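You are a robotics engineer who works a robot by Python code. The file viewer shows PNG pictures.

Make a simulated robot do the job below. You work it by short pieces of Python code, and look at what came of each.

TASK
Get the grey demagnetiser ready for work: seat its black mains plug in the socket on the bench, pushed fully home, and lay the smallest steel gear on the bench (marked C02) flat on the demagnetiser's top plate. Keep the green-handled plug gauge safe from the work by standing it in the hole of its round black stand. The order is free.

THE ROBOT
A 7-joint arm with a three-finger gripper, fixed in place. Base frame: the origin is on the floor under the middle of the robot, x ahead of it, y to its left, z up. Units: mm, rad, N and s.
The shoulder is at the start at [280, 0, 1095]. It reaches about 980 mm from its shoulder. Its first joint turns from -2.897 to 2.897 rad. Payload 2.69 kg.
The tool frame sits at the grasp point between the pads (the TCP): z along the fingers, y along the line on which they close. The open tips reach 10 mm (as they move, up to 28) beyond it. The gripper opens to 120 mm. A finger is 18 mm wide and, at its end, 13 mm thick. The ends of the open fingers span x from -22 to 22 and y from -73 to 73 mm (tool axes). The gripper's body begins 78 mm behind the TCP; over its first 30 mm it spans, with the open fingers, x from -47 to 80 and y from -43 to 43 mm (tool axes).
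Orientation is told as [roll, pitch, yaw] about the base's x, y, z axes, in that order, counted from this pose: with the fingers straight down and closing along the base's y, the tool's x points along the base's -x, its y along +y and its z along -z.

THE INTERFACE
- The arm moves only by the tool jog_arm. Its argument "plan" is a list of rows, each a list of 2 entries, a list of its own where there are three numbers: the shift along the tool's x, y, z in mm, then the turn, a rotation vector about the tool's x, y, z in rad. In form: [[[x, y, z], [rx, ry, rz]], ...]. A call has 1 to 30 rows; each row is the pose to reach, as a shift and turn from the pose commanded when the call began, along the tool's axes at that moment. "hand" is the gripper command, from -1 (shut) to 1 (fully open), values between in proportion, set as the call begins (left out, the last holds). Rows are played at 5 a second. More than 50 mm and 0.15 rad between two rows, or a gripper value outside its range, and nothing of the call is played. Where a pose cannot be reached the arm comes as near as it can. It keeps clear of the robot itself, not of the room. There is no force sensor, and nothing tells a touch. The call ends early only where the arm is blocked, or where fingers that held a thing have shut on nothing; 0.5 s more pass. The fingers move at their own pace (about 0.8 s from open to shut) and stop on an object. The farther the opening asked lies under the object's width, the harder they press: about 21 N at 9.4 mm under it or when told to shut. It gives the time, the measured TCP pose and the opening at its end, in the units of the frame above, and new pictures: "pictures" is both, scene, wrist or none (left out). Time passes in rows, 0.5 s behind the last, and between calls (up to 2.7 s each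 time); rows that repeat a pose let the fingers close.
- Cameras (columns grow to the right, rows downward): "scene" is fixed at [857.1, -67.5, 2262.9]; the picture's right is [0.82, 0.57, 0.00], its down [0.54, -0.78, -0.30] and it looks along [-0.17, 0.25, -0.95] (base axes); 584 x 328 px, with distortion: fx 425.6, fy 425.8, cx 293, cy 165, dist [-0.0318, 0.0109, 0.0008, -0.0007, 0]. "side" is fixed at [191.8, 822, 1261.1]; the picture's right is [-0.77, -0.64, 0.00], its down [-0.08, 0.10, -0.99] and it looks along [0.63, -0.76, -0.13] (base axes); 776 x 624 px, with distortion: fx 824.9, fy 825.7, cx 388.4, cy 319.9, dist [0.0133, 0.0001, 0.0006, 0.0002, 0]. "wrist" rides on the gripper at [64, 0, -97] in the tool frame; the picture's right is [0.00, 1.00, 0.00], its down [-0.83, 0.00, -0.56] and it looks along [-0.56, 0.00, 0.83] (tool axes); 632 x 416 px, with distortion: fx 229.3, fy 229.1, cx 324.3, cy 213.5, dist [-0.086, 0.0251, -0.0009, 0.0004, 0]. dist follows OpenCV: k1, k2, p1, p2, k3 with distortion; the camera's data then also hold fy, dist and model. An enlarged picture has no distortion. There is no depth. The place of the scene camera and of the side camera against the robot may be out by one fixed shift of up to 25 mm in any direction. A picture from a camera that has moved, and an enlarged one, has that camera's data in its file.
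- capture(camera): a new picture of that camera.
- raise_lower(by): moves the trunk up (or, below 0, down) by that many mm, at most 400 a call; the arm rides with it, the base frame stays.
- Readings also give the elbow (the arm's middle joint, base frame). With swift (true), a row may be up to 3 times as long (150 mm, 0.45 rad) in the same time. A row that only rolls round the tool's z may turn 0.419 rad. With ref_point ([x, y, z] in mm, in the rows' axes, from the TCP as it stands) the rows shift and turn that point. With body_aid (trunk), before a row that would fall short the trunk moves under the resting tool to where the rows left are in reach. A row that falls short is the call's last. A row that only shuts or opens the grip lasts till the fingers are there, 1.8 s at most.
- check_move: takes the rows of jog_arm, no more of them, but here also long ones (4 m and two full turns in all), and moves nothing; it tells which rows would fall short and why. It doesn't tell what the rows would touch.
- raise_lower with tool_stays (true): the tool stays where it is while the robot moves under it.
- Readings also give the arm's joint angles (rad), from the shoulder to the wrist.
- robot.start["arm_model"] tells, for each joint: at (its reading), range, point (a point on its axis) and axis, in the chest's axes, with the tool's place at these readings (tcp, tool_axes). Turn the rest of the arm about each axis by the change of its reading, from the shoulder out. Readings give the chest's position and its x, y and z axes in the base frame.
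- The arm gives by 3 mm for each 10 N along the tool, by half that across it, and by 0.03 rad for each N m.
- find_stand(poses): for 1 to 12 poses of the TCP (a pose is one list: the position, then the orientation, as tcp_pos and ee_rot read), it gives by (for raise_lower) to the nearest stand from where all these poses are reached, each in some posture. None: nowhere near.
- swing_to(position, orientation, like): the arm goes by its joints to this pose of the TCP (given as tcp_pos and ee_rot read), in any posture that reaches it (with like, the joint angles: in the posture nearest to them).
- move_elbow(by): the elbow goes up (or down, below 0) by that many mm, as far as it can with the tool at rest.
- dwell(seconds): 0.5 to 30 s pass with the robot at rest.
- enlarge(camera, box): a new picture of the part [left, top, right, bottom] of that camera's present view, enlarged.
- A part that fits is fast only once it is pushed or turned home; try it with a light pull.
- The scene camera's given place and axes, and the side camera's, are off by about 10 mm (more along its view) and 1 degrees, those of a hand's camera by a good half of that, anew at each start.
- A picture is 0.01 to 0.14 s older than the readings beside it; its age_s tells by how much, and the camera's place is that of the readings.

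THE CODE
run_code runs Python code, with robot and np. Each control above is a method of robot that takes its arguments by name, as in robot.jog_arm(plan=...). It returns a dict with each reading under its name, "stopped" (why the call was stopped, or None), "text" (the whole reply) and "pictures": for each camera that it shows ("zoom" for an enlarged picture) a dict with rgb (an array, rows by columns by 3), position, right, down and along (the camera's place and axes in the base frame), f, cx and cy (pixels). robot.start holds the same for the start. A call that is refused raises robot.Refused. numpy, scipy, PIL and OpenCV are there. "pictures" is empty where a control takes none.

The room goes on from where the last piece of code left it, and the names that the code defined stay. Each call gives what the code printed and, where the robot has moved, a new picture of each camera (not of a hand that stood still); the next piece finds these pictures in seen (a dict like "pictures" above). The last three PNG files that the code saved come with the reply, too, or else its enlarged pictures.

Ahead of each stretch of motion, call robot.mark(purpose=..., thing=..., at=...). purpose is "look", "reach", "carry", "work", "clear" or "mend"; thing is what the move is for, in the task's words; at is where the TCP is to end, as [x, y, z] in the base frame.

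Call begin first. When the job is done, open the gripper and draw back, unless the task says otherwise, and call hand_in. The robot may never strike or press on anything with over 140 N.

Request:
begin()

```text
The code runs in /workdir/runs/start0.
time_s: 0.0
tcp_pos: [443.8, 253.7, 1329.2]
ee_rot: [0.0, 0.001, 0.001]
opening: 119.9
joint angles: [-1.091, -0.202, -0.07, 1.653, -0.014, 1.691, 1.019]
elbow: [262.6, -39.2, 1485.7]
trunk travel left (down, up): [-391.0, 195.0]
chest position: [281.7, 1.7, 1093.6]
chest axes: [[1.0, -0.0002, -0.0006], [0.0002, 1.0, -0.0004], [0.0006, 0.0004, 1.0]]
at 0 s; pictures: scene, wrist, side
```

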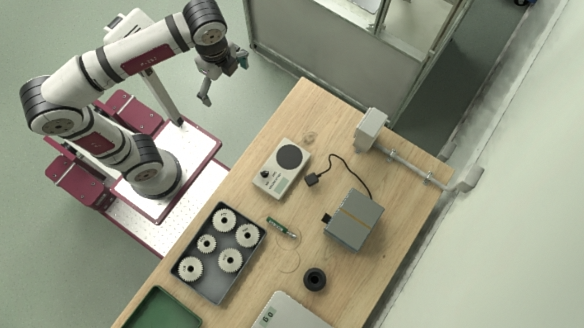

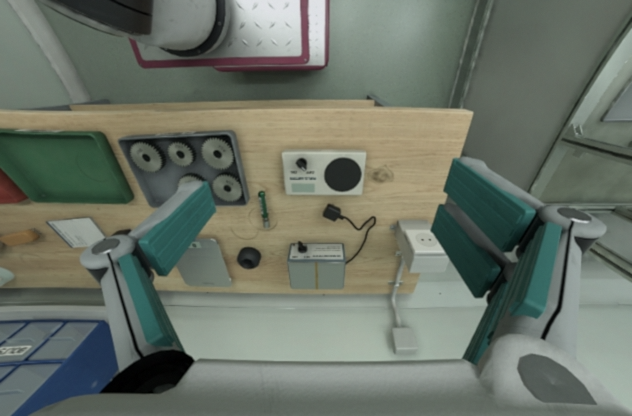

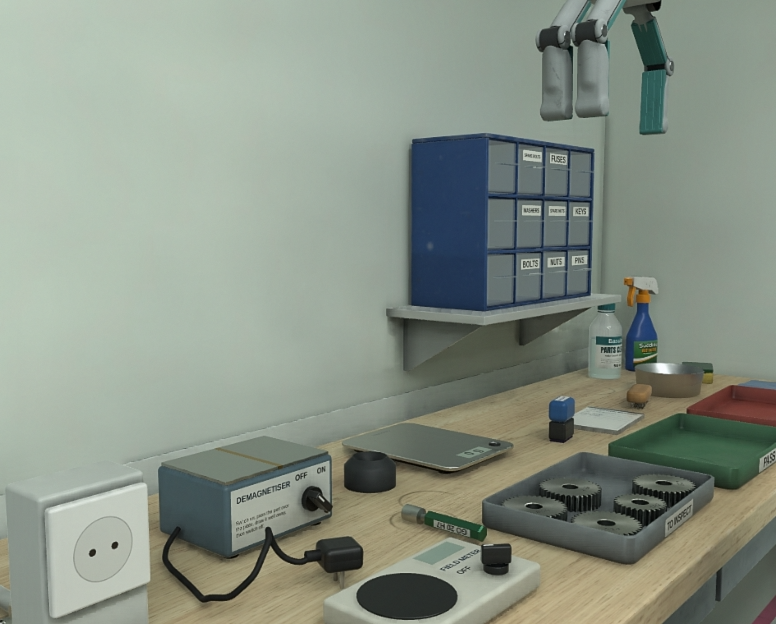

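```python
print(robot.start.keys())
print(robot.start['text'])
print(robot.start['arm_model'])
for k,p in robot.start['pictures'].items():
    print(k,{a:b for a,b in p.items() if a!='rgb'})
r=robot.enlarge(camera='side',box=[0,420,260,624])
print({a:b for a,b in r['pictures']['zoom'].items() if a!='rgb'}, r['pictures']['zoom']['rgb'].shape)
r=robot.enlarge(camera='side',box=[260,480,400,600])
r=robot.enlarge(camera='side',box=[330,430,510,560])
```

```text
dict_keys(['stopped', 'text', 'time_s', 'tcp_pos', 'ee_rot', 'opening', 'joint angles', 'elbow', 'trunk travel left (down, up)', 'chest position', 'chest axes', 'pictures', 'arm_model'])
time_s: 0.0
tcp_pos: [443.8, 253.7, 1329.2]
ee_rot: [0.0, 0.001, 0.001]
opening: 119.9
joint angles: [-1.091, -0.202, -0.07, 1.653, -0.014, 1.691, 1.019]
elbow: [262.6, -39.2, 1485.7]
trunk travel left (down, up): [-391.0, 195.0]
chest position: [281.7, 1.7, 1093.6]
chest axes: [[1.0, -0.0002, -0.0006], [0.0002, 1.0, -0.0004], [0.0006, 0.0004, 1.0]]
{'at': [-1.09048, -0.20281, -0.07051, 1.65318, -0.01466, 1.6907, 1.01997], 'range': [[-2.86234, 2.86234], [-1.46608, 2.05949], [-2.56563, 2.56563], [0.03491, 2.56563], [-2.86234, 2.86234], [-2.00713, 2.00713], [-3.00197, 3.00197]], 'point': [[-0.6, -0.4, -156.4], [-0.7, -0.5, 1.4], [-11.7, -21.6, 116.7], [-17.7, -38.6, 393.3], [38.2, 51.3, 444.9], [161.1, 251.3, 473.4], [161.2, 251.4, 403.4]], 'axis': [[0.0006, 0.0004, -1.0], [-0.8869, 0.462, -0.0004], [-0.0937, -0.1791, 0.9794], [-0.8528, 0.5221, 0.0139], [0.5198, 0.8458, 0.1204], [-0.8519, 0.5236, -0.0007], [0.001, 0.0003, -1.0]], 'slides': [False, False, False, False, False, False, False], 'tcp': [161.4, 251.4, 238.0], 'tool_axes': [[-1.0, 0.0002, -0.001], [0.0002, 1.0, 0.0003], [0.001, 0.0003, -1.0]]}
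scene {'position': array([ 857.1,  -67.5, 2262.9]), 'right': array([0.8213, 0.5705, 0.    ]), 'down': array([ 0.5433, -0.7822, -0.3049]), 'along': array([-0.1739,  0.2504, -0.9524]), 'f': 425.6, 'cx': 293.0, 'cy': 165.0, 'fy': 425.8, 'dist': array([-0.0318,  0.0109,  0.0008, -0.0007,  0.    ]), 'model': 'radial', 'age_s': 0.088}
wrist {'position': array([ 378.6,  253.5, 1424.9]), 'right': array([-3.4e-03,  1.0e+00,  8.0e-04]), 'down': array([0.8311, 0.0024, 0.5562]), 'along': array([ 0.5562,  0.0026, -0.8311]), 'f': 229.3, 'cx': 324.3, 'cy': 213.5, 'fy': 229.1, 'dist': array([-0.086 ,  0.0251, -0.0009,  0.0004,  0.    ]), 'model': 'radial', 'age_s': 0.086}
side {'position': array([ 191.8,  822. , 1261.1]), 'right': array([-0.7684, -0.64  ,  0.    ]), 'down': array([-0.0808,  0.097 , -0.992 ]), 'along': array([ 0.6348, -0.7623, -0.1263]), 'f': 824.9, 'cx': 388.4, 'cy': 319.9, 'fy': 825.7, 'dist': array([0.0133, 0.0001, 0.0006, 0.0002, 0.    ]), 'model': 'radial', 'age_s': 0.094}
{'position': array([ 191.8,  822. , 1261.1]), 'right': array([-0.7684, -0.64  ,  0.    ]), 'down': array([-0.0808,  0.097 , -0.992 ]), 'along': array([ 0.6348, -0.7623, -0.1263]), 'f': 2470.4, 'cx': 1159.5, 'cy': -288.6, 'age_s': 0.094} (628, 776, 3)
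at 0 s; pictures: 002_zoom.png, 003_zoom.png, 004_zoom.png
```

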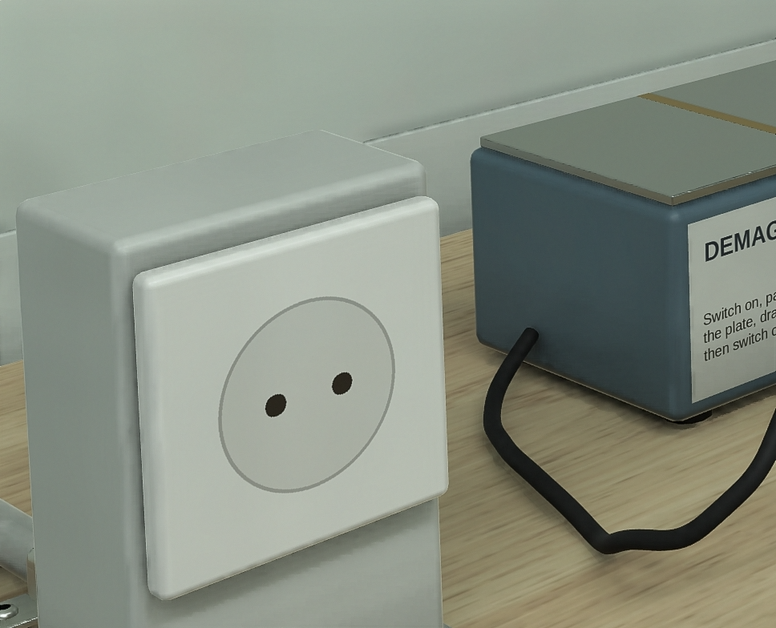

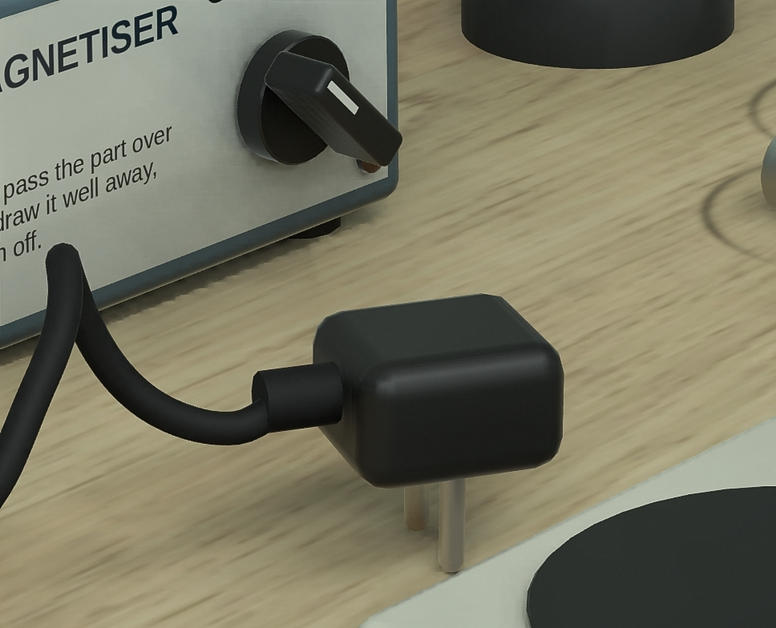

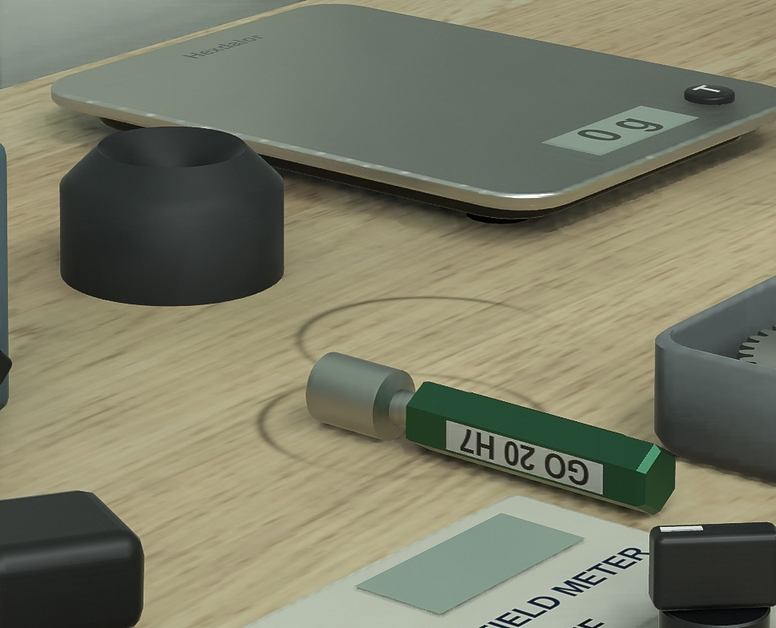

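```python
Z={}
def zoom(name,cam,box):
    r=robot.enlarge(camera=cam,box=box)
    Z[name]=r['pictures']['zoom']
    print(name,{a:b for a,b in Z[name].items() if a in('f','cx','cy')},Z[name]['rgb'].shape)
    return Z[name]
zoom('sc_plug','scene',[290,140,390,200]);
zoom('sc_gears','scene',[160,195,280,305]);
zoom('sc_gauge','scene',[250,205,350,300]);
```

```text
sc_plug {'f': 2318.2, 'cx': 35.2, 'cy': 136.5} (327, 584, 3)
sc_gears {'f': 1258.8, 'cx': 508.7, 'cy': -88.7} (327, 584, 3)
sc_gauge {'f': 1460.9, 'cx': 267.8, 'cy': -137.4} (327, 584, 3)
at 0 s; pictures: 005_zoom.png, 006_zoom.png, 007_zoom.png
```

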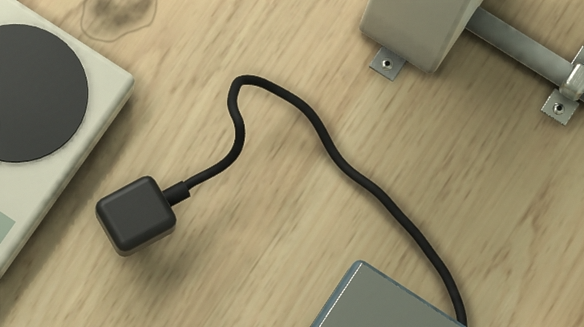

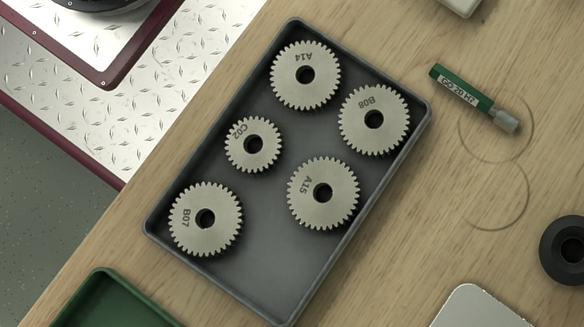

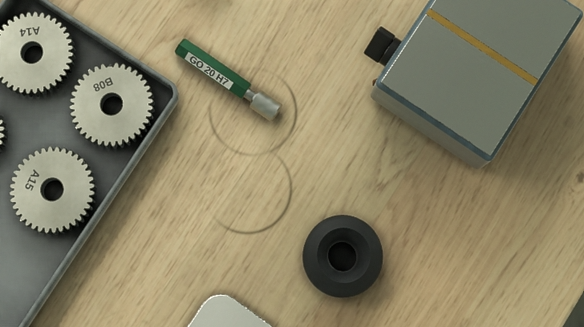

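```python
zoom('sc_sock','scene',[325,100,425,160]);
zoom('sc_dem','scene',[300,180,410,260]);
zoom('sd_gears','side',[470,430,720,580]);
```

```text
sc_sock {'f': 2308.6, 'cx': -154.6, 'cy': 354.2} (327, 584, 3)
sc_dem {'f': 1735.0, 'cx': 38.0, 'cy': -61.1} (327, 584, 3)
sd_gears {'f': 2567.8, 'cx': -253.5, 'cy': -259.9} (628, 776, 3)
at 0 s; pictures: 008_zoom.png, 009_zoom.png, 010_zoom.png
```

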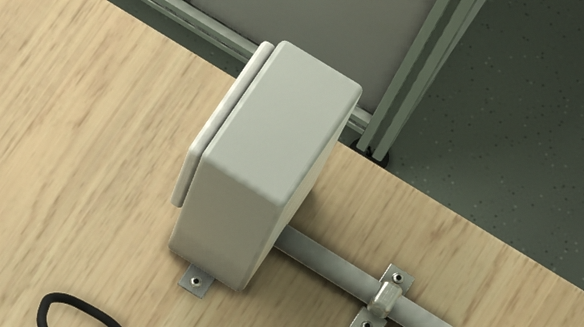

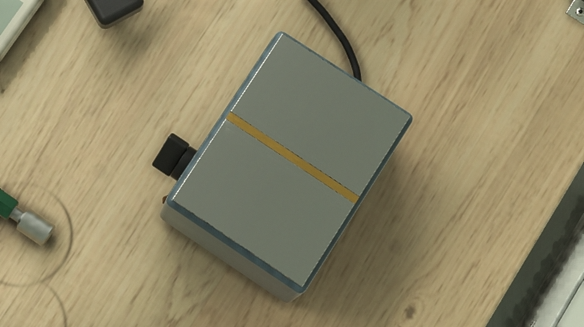

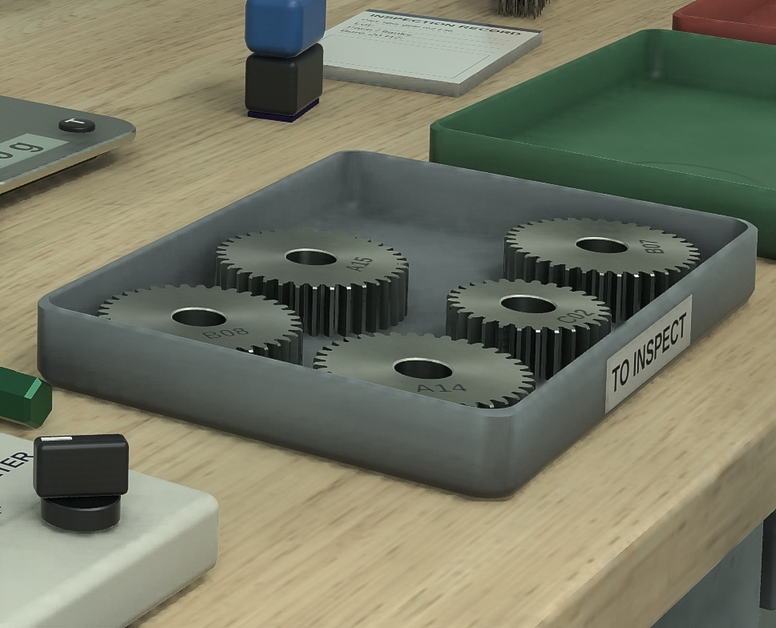

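```python
zoom('w0_plug','wrist',[280,180,400,260]);
zoom('w0_sock','wrist',[360,200,480,290]);
zoom('w0_gears','wrist',[115,125,255,215]);
```

```text
w0_plug {'f': 1174.2, 'cx': 233.9, 'cy': 173.4} (415, 632, 3)
w0_sock {'f': 1010.8, 'cx': -121.6, 'cy': 61.2} (415, 632, 3)
w0_gears {'f': 940.8, 'cx': 918.6, 'cy': 397.5} (415, 632, 3)
at 0 s; pictures: 011_zoom.png, 012_zoom.png, 013_zoom.png
```

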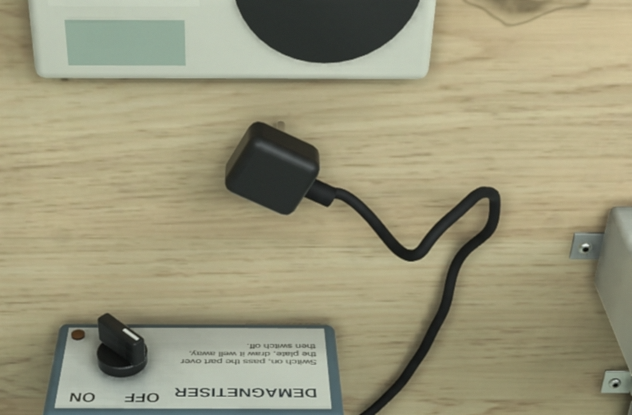

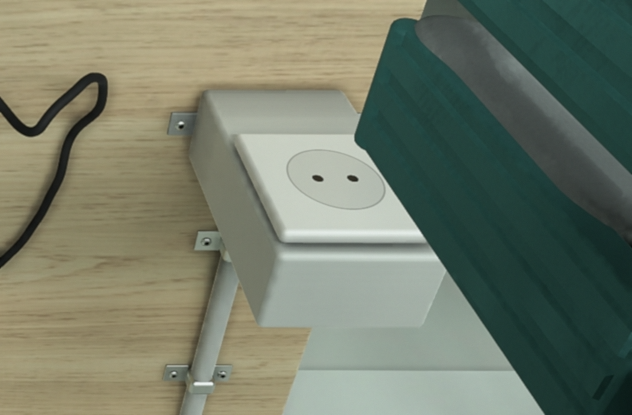

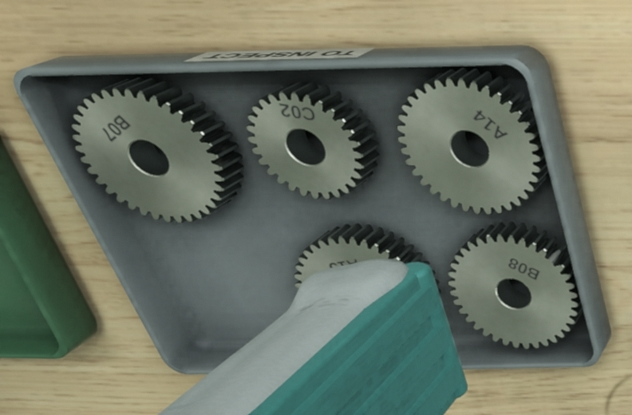

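```python
import cv2
from PIL import Image
from scipy.spatial.transform import Rotation as Rot
from scipy.optimize import least_squares
np.set_printoptions(precision=3,suppress=True,linewidth=160)
zoom('sd_sock','side',[0,420,260,624]);
zoom('sd_plug','side',[260,480,400,600]);
zoom('sd_gauge','side',[330,430,510,560]);
def camR(p): return np.array([p['right'],p['down'],p['along']]).T
def ray(p,uv):
    if 'dist' in p and p['dist'] is not None:
        K=np.array([[p['f'],0,p['cx']],[0,p.get('fy',p['f']),p['cy']],[0,0,1]])
        x,y=cv2.undistortPointsIter(np.array([[uv]],float),K,np.array(p['dist']),None,None,(3,50,1e-9))[0,0]
    else:
        x=(uv[0]-p['cx'])/p['f'];y=(uv[1]-p['cy'])/p['f']
    d=camR(p)@np.array([x,y,1]);return np.array(p['position'],float),d/np.linalg.norm(d)
def tri(rays):
    A=np.zeros((3,3));b=np.zeros(3)
    for o,d in rays:
        M=np.eye(3)-np.outer(d,d);A+=M;b+=M@o
    X=np.linalg.solve(A,b)
    return X,[float(np.linalg.norm(np.cross(X-o,d))) for o,d in rays]
obs={
'holeP':[('sd_sock',(275.5,405)),('w0_sock',(352.5,178.5))],
'holeM':[('sd_sock',(342,383)),('w0_sock',(318,178))],
'A14':[('sd_gears',(423,368)),('sc_gears',(305,74)),('w0_gears',(469.5,148))],
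'C02':[('sd_gears',(528,304)),('sc_gears',(253,144)),('w0_gears',(305,146))],
'B07':[('sd_gears',(602,245)),('sc_gears',(205,218)),('w0_gears',(149,157))],
'B08':[('sd_gears',(198,316)),('sc_gears',(374,119)),('w0_gears',(513,294))],
'A15':[('sd_gears',(311,257)),('sc_gears',(323,192))],
'screw1':[('sc_sock',(196,281)),('w0_sock',(181,124))],
}
for k,v in obs.items():
    print(k,*tri([ray(Z[n],uv) for n,uv in v]))
zoom('sd_dem','side',[145,420,345,580]);
zoom('w0_dem','wrist',[270,230,370,296]);
zoom('w0_gauge','wrist',[200,180,330,280]);
```

```text
sd_sock {'f': 2470.4, 'cx': 1159.5, 'cy': -288.6} (628, 776, 3)
sd_plug {'f': 4341.9, 'cx': 695.0, 'cy': -841.1} (628, 776, 3)
sd_gauge {'f': 3557.7, 'cx': 251.7, 'cy': -439.2} (628, 776, 3)
holeP [ 733.635  510.836 1011.035] [2.8568572366360665, 2.8568572366361145]
holeM [ 733.557  492.346 1010.857] [2.9096894258354835, 2.9096894258355457]
A14 [548.59   14.087 935.046] [9.733906352193733, 9.654907924970555, 1.6552333107188888]
C02 [548.742 -75.297 933.066] [9.72984472405645, 9.85315810951665, 2.3530502573851555]
B07 [ 555.22  -162.797  932.002] [9.596392946193442, 10.1489243706396, 2.616583509283439]
B08 [636.002  17.137 934.158] [8.845333894300932, 8.41912361077308, 1.0324311103661112]
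A15 [638.149 -73.897 933.393] [8.652353433974877, 8.652353433974818]
screw1 [762.644 445.953 921.422] [1.3411087608391872, 1.3411087608394745]
sd_dem {'f': 3204.7, 'cx': 944.2, 'cy': -383.6} (628, 776, 3)
w0_dem {'f': 1410.0, 'cx': 343.0, 'cy': -101.5} (415, 632, 3)
w0_gauge {'f': 922.5, 'cx': 562.6, 'cy': 137.9} (415, 632, 3)
at 0 s; pictures: 017_zoom.png, 018_zoom.png, 019_zoom.png
```

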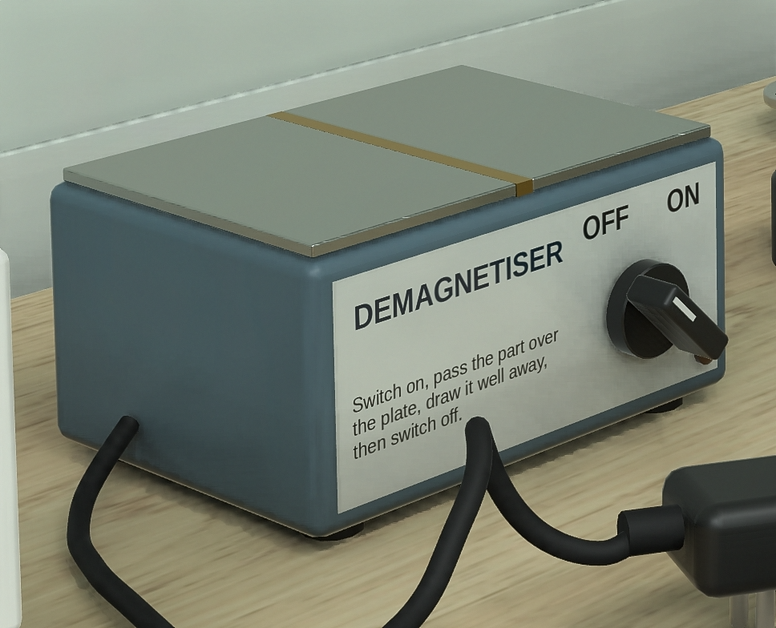

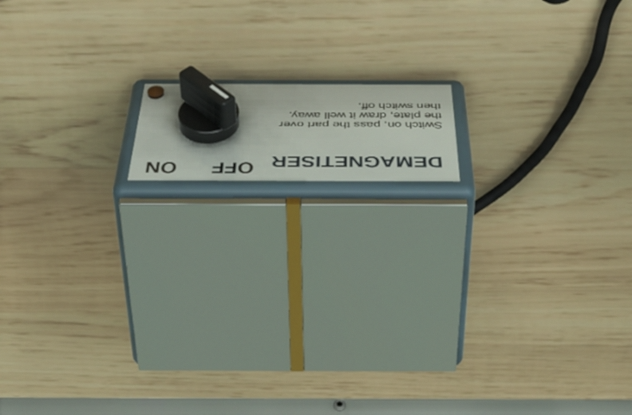

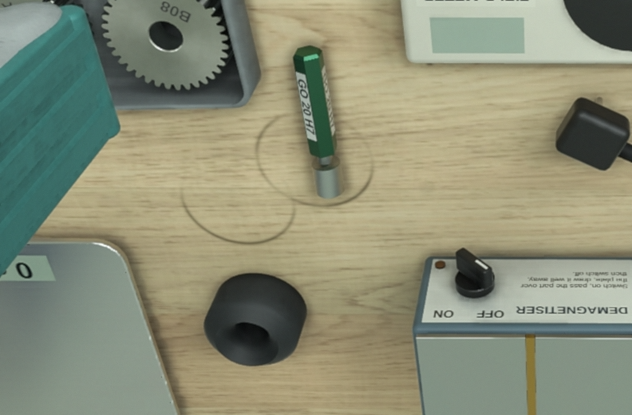

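```python
zoom('sd_grip0','side',[510,0,700,150]);
zoom('sc_grip0','scene',[170,30,280,115]);
zoom('sc_stand','scene',[285,260,345,300]);
```

```text
sd_grip0 {'f': 3379.3, 'cx': -497.3, 'cy': 1314.8} (628, 776, 3)
sc_grip0 {'f': 1624.5, 'cx': 552.7, 'cy': 518.0} (327, 584, 3)
sc_stand {'f': 3455.8, 'cx': 112.4, 'cy': -771.7} (327, 584, 3)
at 0 s; pictures: 020_zoom.png, 021_zoom.png, 022_zoom.png
```

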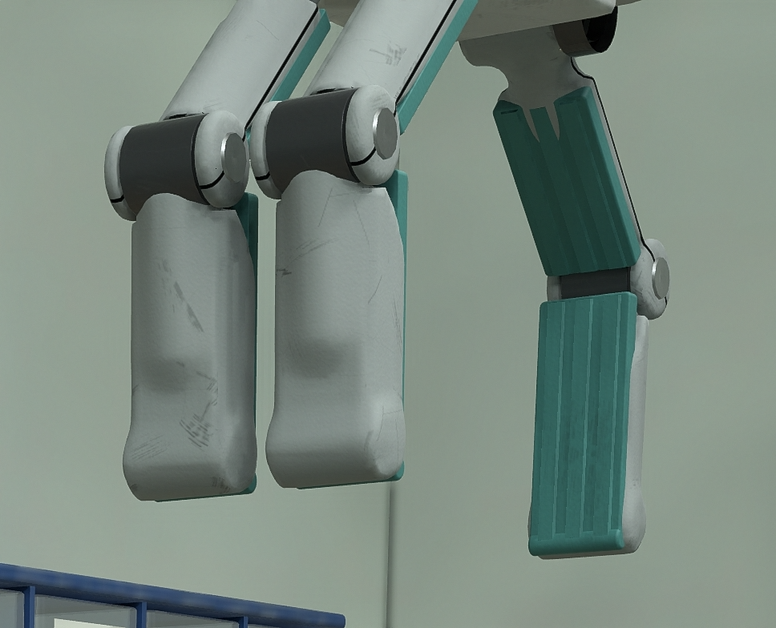

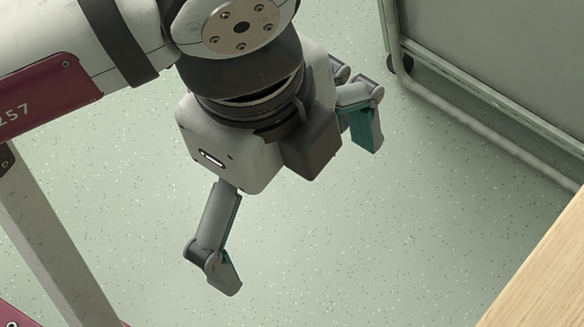

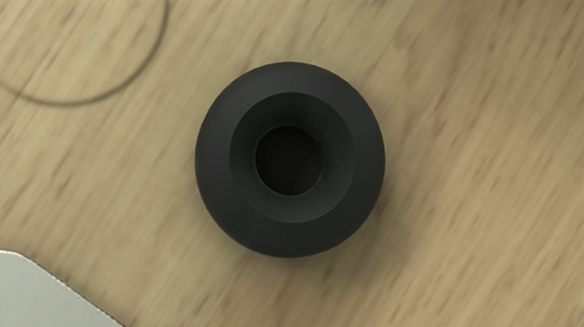

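```python
zoom('w0_f1','wrist',[120,165,240,285]);
zoom('w0_f2','wrist',[415,145,560,300]);
zoom('w0_meter','wrist',[270,135,400,215]);
R0=np.diag([-1.,1,-1])
def Rof(rpy): return Rot.from_euler('xyz',rpy).as_matrix()@R0
def rpyof(R): return Rot.from_matrix(R@R0.T).as_euler('xyz')
def proj(p,X):
    X=np.atleast_2d(np.array(X,float))
    c=(X-p['position'])@camR(p)
    if 'dist' in p and p['dist'] is not None:
        K=np.array([[p['f'],0,p['cx']],[0,p.get('fy',p['f']),p['cy']],[0,0,1]])
        return cv2.projectPoints(c,np.zeros(3),np.zeros(3),K,np.array(p['dist']))[0][:,0]
    return np.c_[p['f']*c[:,0]/c[:,2]+p['cx'],p['f']*c[:,1]/c[:,2]+p['cy']]
P0=np.array(robot.start['tcp_pos']);Rs=Rof(robot.start['ee_rot'])
for t in [(9,-60,10),(-9,-60,10),(22,60,10),(4,60,10),(-4,60,10),(-22,60,10)]:
    X=P0+Rs@np.array(t)
    print(t,[proj(Z[n],X)[0].round(1) for n in ['sd_grip0','sc_grip0','w0_f1','w0_f2']])
r=robot.capture(camera='wrist');print(r['text'], r.keys())
```

```text
w0_f1 {'f': 743.8, 'cx': 807.9, 'cy': 166.4} (415, 632, 3)
w0_f2 {'f': 570.5, 'cx': -113.8, 'cy': 182.2} (415, 632, 3)
w0_meter {'f': 1097.0, 'cx': 263.5, 'cy': 395.0} (415, 632, 3)
(9, -60, 10) [array([665.4, 568.5]), array([243. , 289.4]), array([432.3,  90.3]), array([-401.9,  123.8])]
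(-9, -60, 10) [array([571.2, 574.3]), array([265.3, 304.1]), array([461.2, 182.4]), array([-379.7,  194.5])]
(22, 60, 10) [array([457.5, 508.4]), array([340., 143.]), array([1206.1,   15. ]), array([191.6,  66.1])]
(4, 60, 10) [array([350.2, 516.5]), array([361.9, 156.8]), array([1173.1,  118.6]), array([166.3, 145.5])]
(-4, 60, 10) [array([303.9, 520. ]), array([371.7, 163. ]), array([1160.1,  159.4]), array([156.4, 176.8])]
(-22, 60, 10) [array([203. , 527.6]), array([393.7, 176.9]), array([1134. ,  241.4]), array([136.3, 239.7])]
taken dict_keys(['stopped', 'text', 'taken', 'pictures'])
at 0 s; pictures: 023_zoom.png, 024_zoom.png, 025_zoom.png
```

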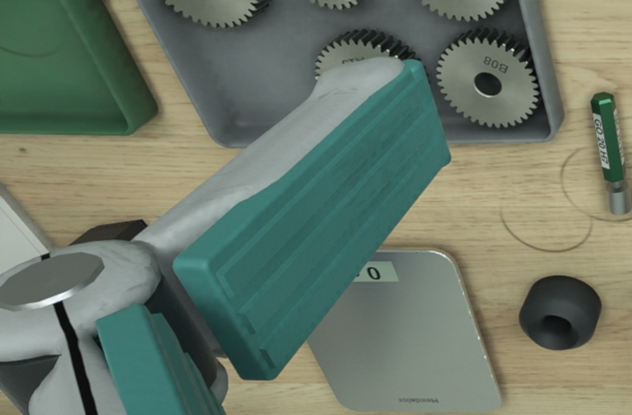

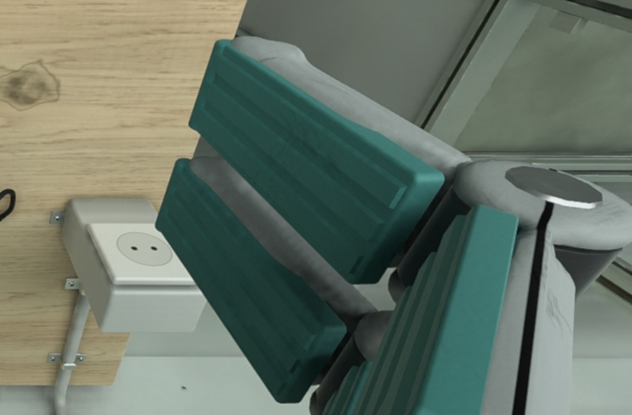

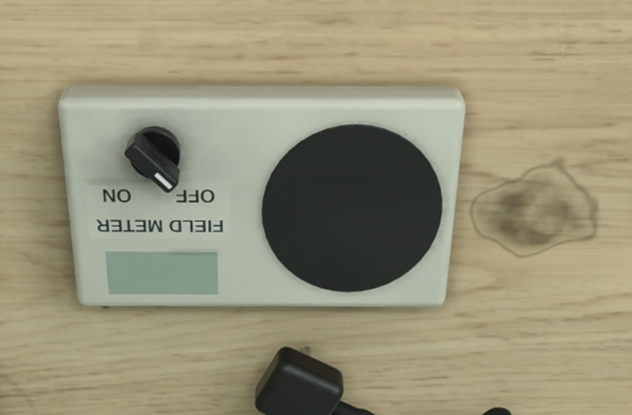

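```python
zoom('sd_meter','side',[320,520,545,624]);
zoom('sc_meter','scene',[240,130,335,205]);
POSE={}  # picture name -> (tcp pos, R)
for n in Z: POSE[n]=(P0,Rs)
obs.update({
'dFP':[('sd_dem',(313,246)),('w0_dem',(467,204)),('sc_dem',(281,36))],
'dBP':[('sd_dem',(64,168)),('w0_dem',(457,371)),('sc_dem',(409,117))],
'dBM':[('sd_dem',(462,65)),('w0_dem',(138,370)),('sc_dem',(302,287))],
'dFM':[('sd_dem',(710,126)),('w0_dem',(121,204)),('sc_dem',(171,201))],
'dSF':[('sd_dem',(524,181.5)),('w0_dem',(293.5,204)),('sc_dem',(228.5,116.5))],
'dSB':[('sd_dem',(276,114.5)),('w0_dem',(297.5,371)),('sc_dem',(356,199))],
})
def show(p,box=None,s=2,name='v.png',pts=None,gam=1.0,grid=None,lines=None):
    im=p['rgb'] if isinstance(p,dict) else p
    if box is None: box=[0,0,im.shape[1],im.shape[0]]
    c=im[box[1]:box[3],box[0]:box[2]]
    c=(255*(c/255.)**gam).astype(np.uint8)
    c=cv2.resize(c,None,fx=s,fy=s,interpolation=cv2.INTER_CUBIC).copy()
    T=lambda q:((q[0]-box[0]+.5)*s-.5,(q[1]-box[1]+.5)*s-.5)
    I=lambda q:(int(round(q[0]*16)),int(round(q[1]*16)))
    if grid:
        for x in range((box[0]//grid+1)*grid,box[2],grid):
            u=int(T((x,0))[0]);cv2.line(c,(u,0),(u,8),(255,255,0),1);cv2.putText(c,str(x),(u-12,20),0,.4,(255,255,0),1)
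        for y in range((box[1]//grid+1)*grid,box[3],grid):
            v=int(T((0,y))[1]);cv2.line(c,(0,v),(8,v),(255,255,0),1);cv2.putText(c,str(y),(10,v+4),0,.4,(255,255,0),1)
    if pts is not None:
        for q in pts:
            if np.all(np.abs(q)<1e4): cv2.circle(c,I(T(q)),24,(255,0,0),-1,cv2.LINE_AA,4)
    if lines is not None:
        for L in lines:
            for a,b in zip(L[:-1],L[1:]):
                if np.all(np.abs(a)<1e4) and np.all(np.abs(b)<1e4): cv2.line(c,I(T(a)),I(T(b)),(255,40,40),1,cv2.LINE_AA,4)
    Image.fromarray(c).save(name)
    return c
show(Z['sd_meter'],s=1,name='a.png');show(Z['sc_meter'],s=2,name='b.png');show(Z['sc_dem'],[140,20,440,310],s=3,name='c.png',pts=[v[2][1] for k,v in obs.items() if k[0]=='d']);
```

```text
sd_meter {'f': 2849.6, 'cx': 235.8, 'cy': -480.6} (628, 776, 3)
sc_meter {'f': 1857.6, 'cx': 315.9, 'cy': 152.7} (327, 584, 3)
at 0 s; pictures: a.png, b.png, c.png
```

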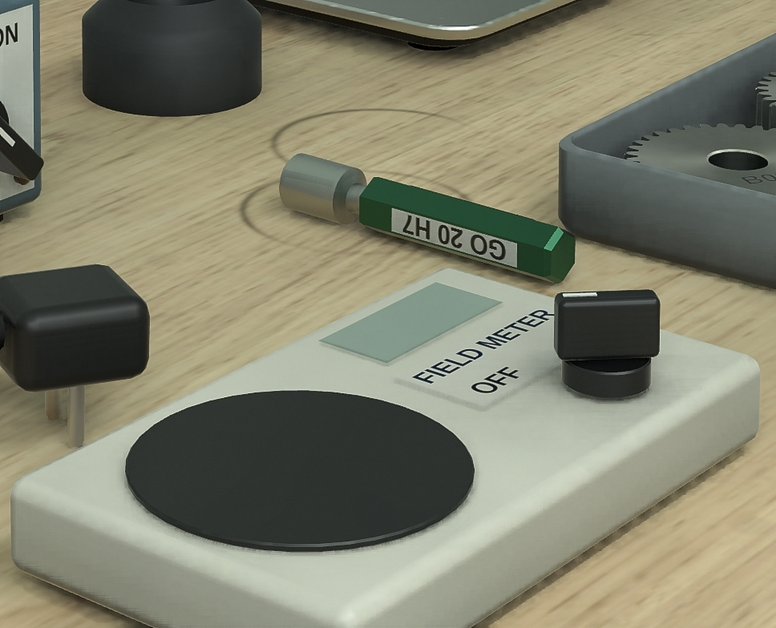

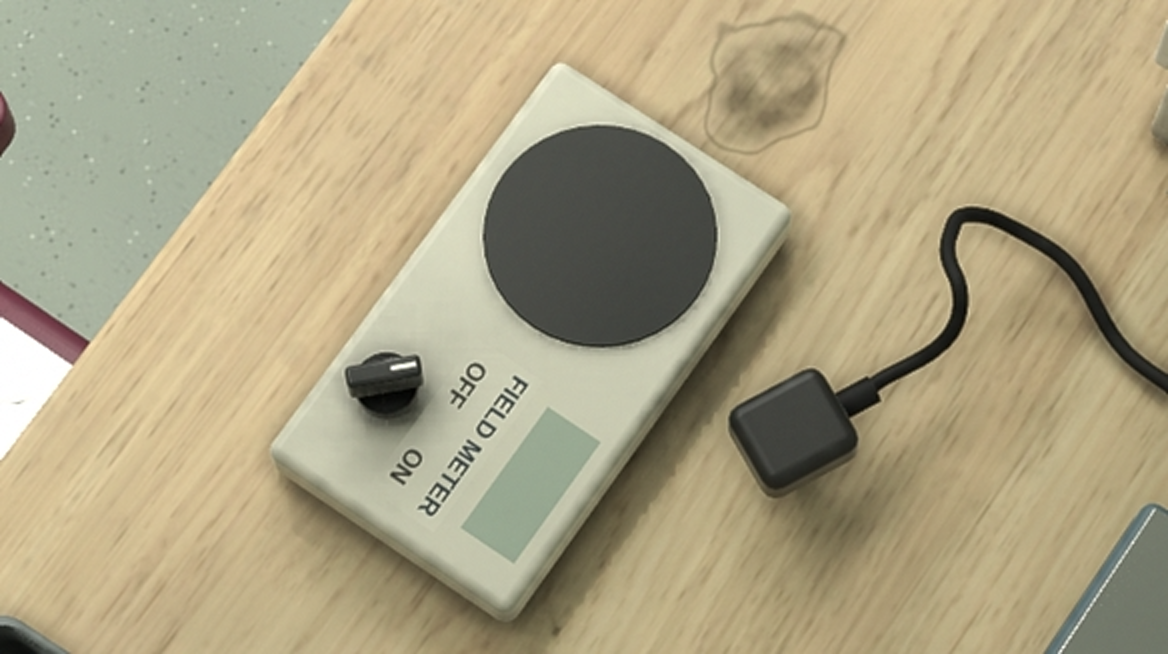

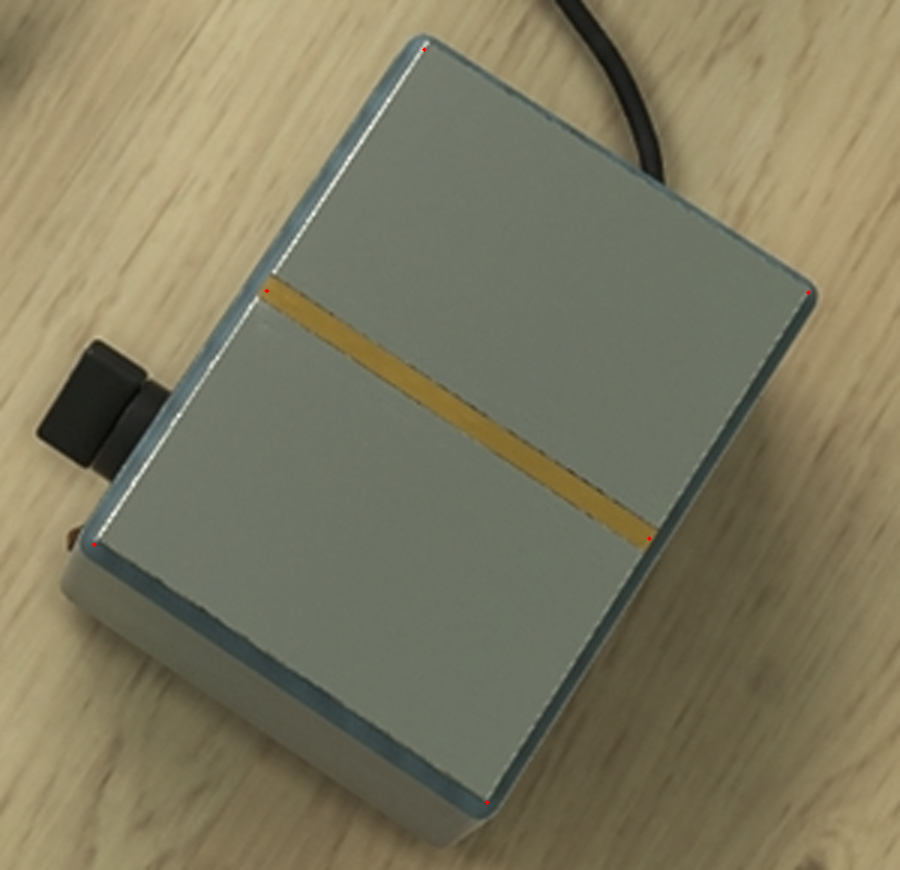

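```python
h=lambda u,v,s=2:((u+.5)/s-.5,(v+.5)/s-.5)
obs['dFP'][2]=('sc_dem',(282.5,34))
obs['dSF'][2]=('sc_dem',(228,115.5))
obs.update({
'mPP':[('sd_meter',(319,342)),('w0_meter',(217.5,294)),('sc_meter',h(600,441))],
'mPM':[('sd_meter',(436,282.5)),('w0_meter',(110,294)),('sc_meter',h(515,563))],
'mMM':[('sd_meter',(503,302)),('w0_meter',(106,252)),('sc_meter',h(462,528))],
'mMP':[('sd_meter',(387,363)),('w0_meter',(217.5,252)),('sc_meter',h(549,407))],
})
tobs=[('sd_grip0',(624,553),(9,-60,10)),('sd_grip0',(528,556),(-9,-60,10)),('sd_grip0',(404,479),(22,60,10)),('sd_grip0',(256,492),(-4,60,10)),
('sc_grip0',(243,283),(-9,-60,10)),('sc_grip0',(375,153),(-22,60,10)),
('w0_f1',(421,60),(9,-60,10)),('w0_f1',(452,160),(-9,-60,10)),('w0_f2',(216,39),(22,60,10)),('w0_f2',(189,127),(4,60,10)),('w0_f2',(177,159),(-4,60,10)),('w0_f2',(154,227),(-22,60,10))]
def kind(n): return 0 if n.startswith('w') else (1 if n.startswith('sd') else 2)
CAL=np.zeros((3,6))
def cam(n,cal=None):
    cal=CAL if cal is None else cal
    p=dict(Z[n]);k=kind(n);R=camR(p)
    u,_,vt=np.linalg.svd(R);R=u@vt
    p['position']=np.array(p['position'])+(R@cal[k,:3] if k==0 else cal[k,:3])
    R=R@Rot.from_rotvec(cal[k,3:]).as_matrix()
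    p['right'],p['down'],p['along']=R.T
    return p
def BA(verbose=True):
    global CAL,PT
    names=list(obs)
    x0=np.r_[CAL.ravel(),np.concatenate([tri([ray(cam(n),uv) for n,uv in obs[k]])[0] for k in names])]
    def res(x,det=False):
        cal=x[:18].reshape(3,6);P=dict(zip(names,x[18:].reshape(-1,3)));out=[];C={}
        def c(n):
            if n not in C:C[n]=cam(n,cal)
            return C[n]
        for k in names:
            for n,uv in obs[k]:
                e=proj(c(n),P[k])[0]-uv;out+=list(e/0.8)
                if det and np.abs(e).max()>1.5:print(k,n,e)
        for n,uv,t in tobs:
            X=POSE[n][0]+POSE[n][1]@np.array(t);p=c(n);e=proj(p,X)[0]-uv
            mm=e*((X-p['position'])@p['along'])/p['f'];out+=list(mm/(0.5 if kind(n)==0 else 1.2))
            if det:print(n,t,mm)
        out+=list(cal[0,:3]/5)+list(cal[0,3:]/.008)+list(cal[1,3:]/.015)+list(cal[2,3:]/.015)
        out+=list((cal[1,:3]-cal[2,:3])/14)+list((cal[1,:3]+cal[2,:3])/2/15)
        for g in (['dFP','dBP','dBM','dFM'],['mPP','mPM','mMM','mMP']):
            zz=np.array([P[k][2] for k in g]);out+=list((zz-zz.mean())/.2)
        return np.array(out)
    s=least_squares(res,x0,x_scale='jac',loss='soft_l1')
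    res(s.x,verbose)
    CAL=s.x[:18].reshape(3,6);PT=dict(zip(names,s.x[18:].reshape(-1,3)))
    cov=np.linalg.inv(s.jac.T@s.jac);sd=np.sqrt(np.diag(cov))
    print(CAL,s.cost);print(sd[:18].reshape(3,6))
    for i,k in enumerate(names):print(k,PT[k].round(1),sd[18+3*i:21+3*i].round(1))
BA()
```

```text
dBP w0_dem [-1.561 -0.174]
dFM sc_dem [ 1.503 -1.624]
dSB w0_dem [ 0.088 -1.542]
sd_grip0 (9, -60, 10) [-0.893 -1.062]
sd_grip0 (-9, -60, 10) [-0.094 -0.385]
sd_grip0 (22, 60, 10) [ 0.22  -0.135]
sd_grip0 (-4, 60, 10) [ 0.097 -0.093]
sc_grip0 (-9, -60, 10) [0.152 1.194]
sc_grip0 (-22, 60, 10) [-0.247  1.248]
w0_f1 (9, -60, 10) [0.066 0.019]
w0_f1 (-9, -60, 10) [ 0.042 -0.068]
w0_f2 (22, 60, 10) [0.145 0.057]
w0_f2 (4, 60, 10) [-0.175 -0.294]
w0_f2 (-4, 60, 10) [-0.016  0.065]
w0_f2 (-22, 60, 10) [ 0.109 -0.023]
[[ -1.157   4.596   6.193   0.007  -0.002  -0.002]
 [-12.388   4.663 -11.468   0.01   -0.002  -0.001]
 [  6.34    4.927 -22.897  -0.003   0.001   0.002]] 18.47778593914709
[[0.538 0.476 0.403 0.003 0.003 0.003]
 [2.753 3.492 1.571 0.002 0.004 0.003]
 [5.963 4.471 6.429 0.005 0.004 0.004]]
holeP [ 737.7  508.9 1001.7] [2.5 2.1 2.7]
holeM [ 737.4  490.2 1001.9] [2.5 2.1 2.7]
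A14 [553.5  11.1 927.4] [1.9 2.1 2.9]
C02 [553.  -77.3 927.1] [2.1 2.6 3. ]
B07 [ 559.1 -163.6  927.5] [2.3 3.2 3.1]
B08 [641.1  14.1 927.2] [2.3 2.2 3. ]
A15 [642.  -75.3 927.2] [2.5 2.7 3. ]
screw1 [773.7 446.5 905.4] [3.  2.2 3.6]
dFP [830.2 307.  987.5] [3.  1.7 2.8]
dBP [940.3 307.3 987.6] [3.8 2.1 2.9]
dBM [940.9 157.1 987.5] [3.8 2.2 2.9]
dFM [830.6 157.3 987.5] [3.1 2.  2.9]
dSF [830.4 232.2 987.6] [3.  1.7 2.8]
dSB [939.8 232.5 987.6] [3.8 2.  3. ]
mPP [648.5 229.9 931.1] [2.1 1.4 2.9]
mPM [648.7 174.8 931.2] [2.1 1.5 2.9]
mMM [625.3 174.5 931.2] [2.  1.5 2.9]
mMP [625.2 229.8 931.2] [2.  1.3 2.9]
at 0 s; pictures: none, as the robot has not moved
```

```python
def T(*a): 
    X,e=tri([ray(cam(n),uv) for n,uv in a]);return X.round(1),np.round(e,2)
def onz(n,uv,z):
    o,d=ray(cam(n),uv);return o+d*(z-o[2])/d[2]
def onplane(n,uv,p0,nn):
    o,d=ray(cam(n),uv);return o+d*((np.array(p0)-o)@nn)/(d@nn)
def ortho(n,z,xr,yr,s=3):
    # picture: right = +y, down = +x
    ys=np.arange(yr[0],yr[1],1/s);xs=np.arange(xr[0],xr[1],1/s)
    Y,X=np.meshgrid(ys,xs);uv=proj(cam(n),np.c_[X.ravel(),Y.ravel(),np.full(X.size,z)]).astype(np.float32).reshape(*X.shape,2)
    im=cv2.remap(Z[n]['rgb'],uv[...,0],uv[...,1],cv2.INTER_CUBIC)
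    return im
def ticks(im,xr,yr,s,step=20):
    im=im.copy()
    for y in range(int(np.ceil(yr[0]/step))*step,int(yr[1]),step):
        u=int((y-yr[0])*s);cv2.line(im,(u,0),(u,8),(255,255,0));cv2.putText(im,str(y),(u-12,20),0,.38,(255,255,0))
    for x in range(int(np.ceil(xr[0]/step))*step,int(xr[1]),step):
        v=int((x-xr[0])*s);cv2.line(im,(0,v),(8,v),(255,255,0));cv2.putText(im,str(x),(10,v+4),0,.38,(255,255,0))
    return im
print('stand top',T(('sd_gauge',(172,147)),('sc_stand',(291.5,157.5)),('w0_gauge',(250,343))))
print('gauge head',T(('sd_gauge',(360,396)),('sc_gauge',(265,106)),('w0_gauge',(329,179))))
print('gauge handle end',T(('sd_gauge',(660,482)),('sc_gauge',(179.5,46)),('w0_gauge',(307.5,53))))
print('plug top',T(('sd_plug',(436,327)),('sc_plug',(134.5,213)),('w0_plug',(271,175))))
print('pin tip near',T(('sd_plug',(451,570)),('w0_plug',(279,122))))
xr=(490,700);yr=(-220,70)
a=ticks(ortho('sc_gears',927.2,xr,yr),xr,yr,3);b=ticks(ortho('w0_gears',927.2,xr,yr),xr,yr,3)
Image.fromarray(np.vstack([a,b])).save('a.png')
xr=(620,900);yr=(0,160)
a=ticks(ortho('sc_gauge',913,xr,yr),xr,yr,3);b=ticks(ortho('w0_gauge',913,xr,yr),xr,yr,3)
Image.fromarray(np.hstack([a,b])).save('b.png')
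xr=(620,820);yr=(220,440)
a=ticks(ortho('sc_plug',947,xr,yr),xr,yr,3);b=ticks(ortho('w0_plug',947,xr,yr),xr,yr,3)
Image.fromarray(np.hstack([a,b])).save('c.png')
```

```text
stand top (array([884.6,  23.1, 941.6]), array([0.9 , 0.94, 1.55]))
gauge head (array([755. ,  93.2, 912.9]), array([0.49, 1.07, 1.28]))
gauge handle end (array([658.7,  93.1, 912.4]), array([0.6 , 0.17, 0.75]))
plug top (array([704.2, 271. , 944. ]), array([1.85, 0.67, 1.8 ]))
pin tip near (array([697.3, 276.2, 902.5]), array([0.48, 0.48]))
at 0 s; pictures: a.png, b.png, c.png
```

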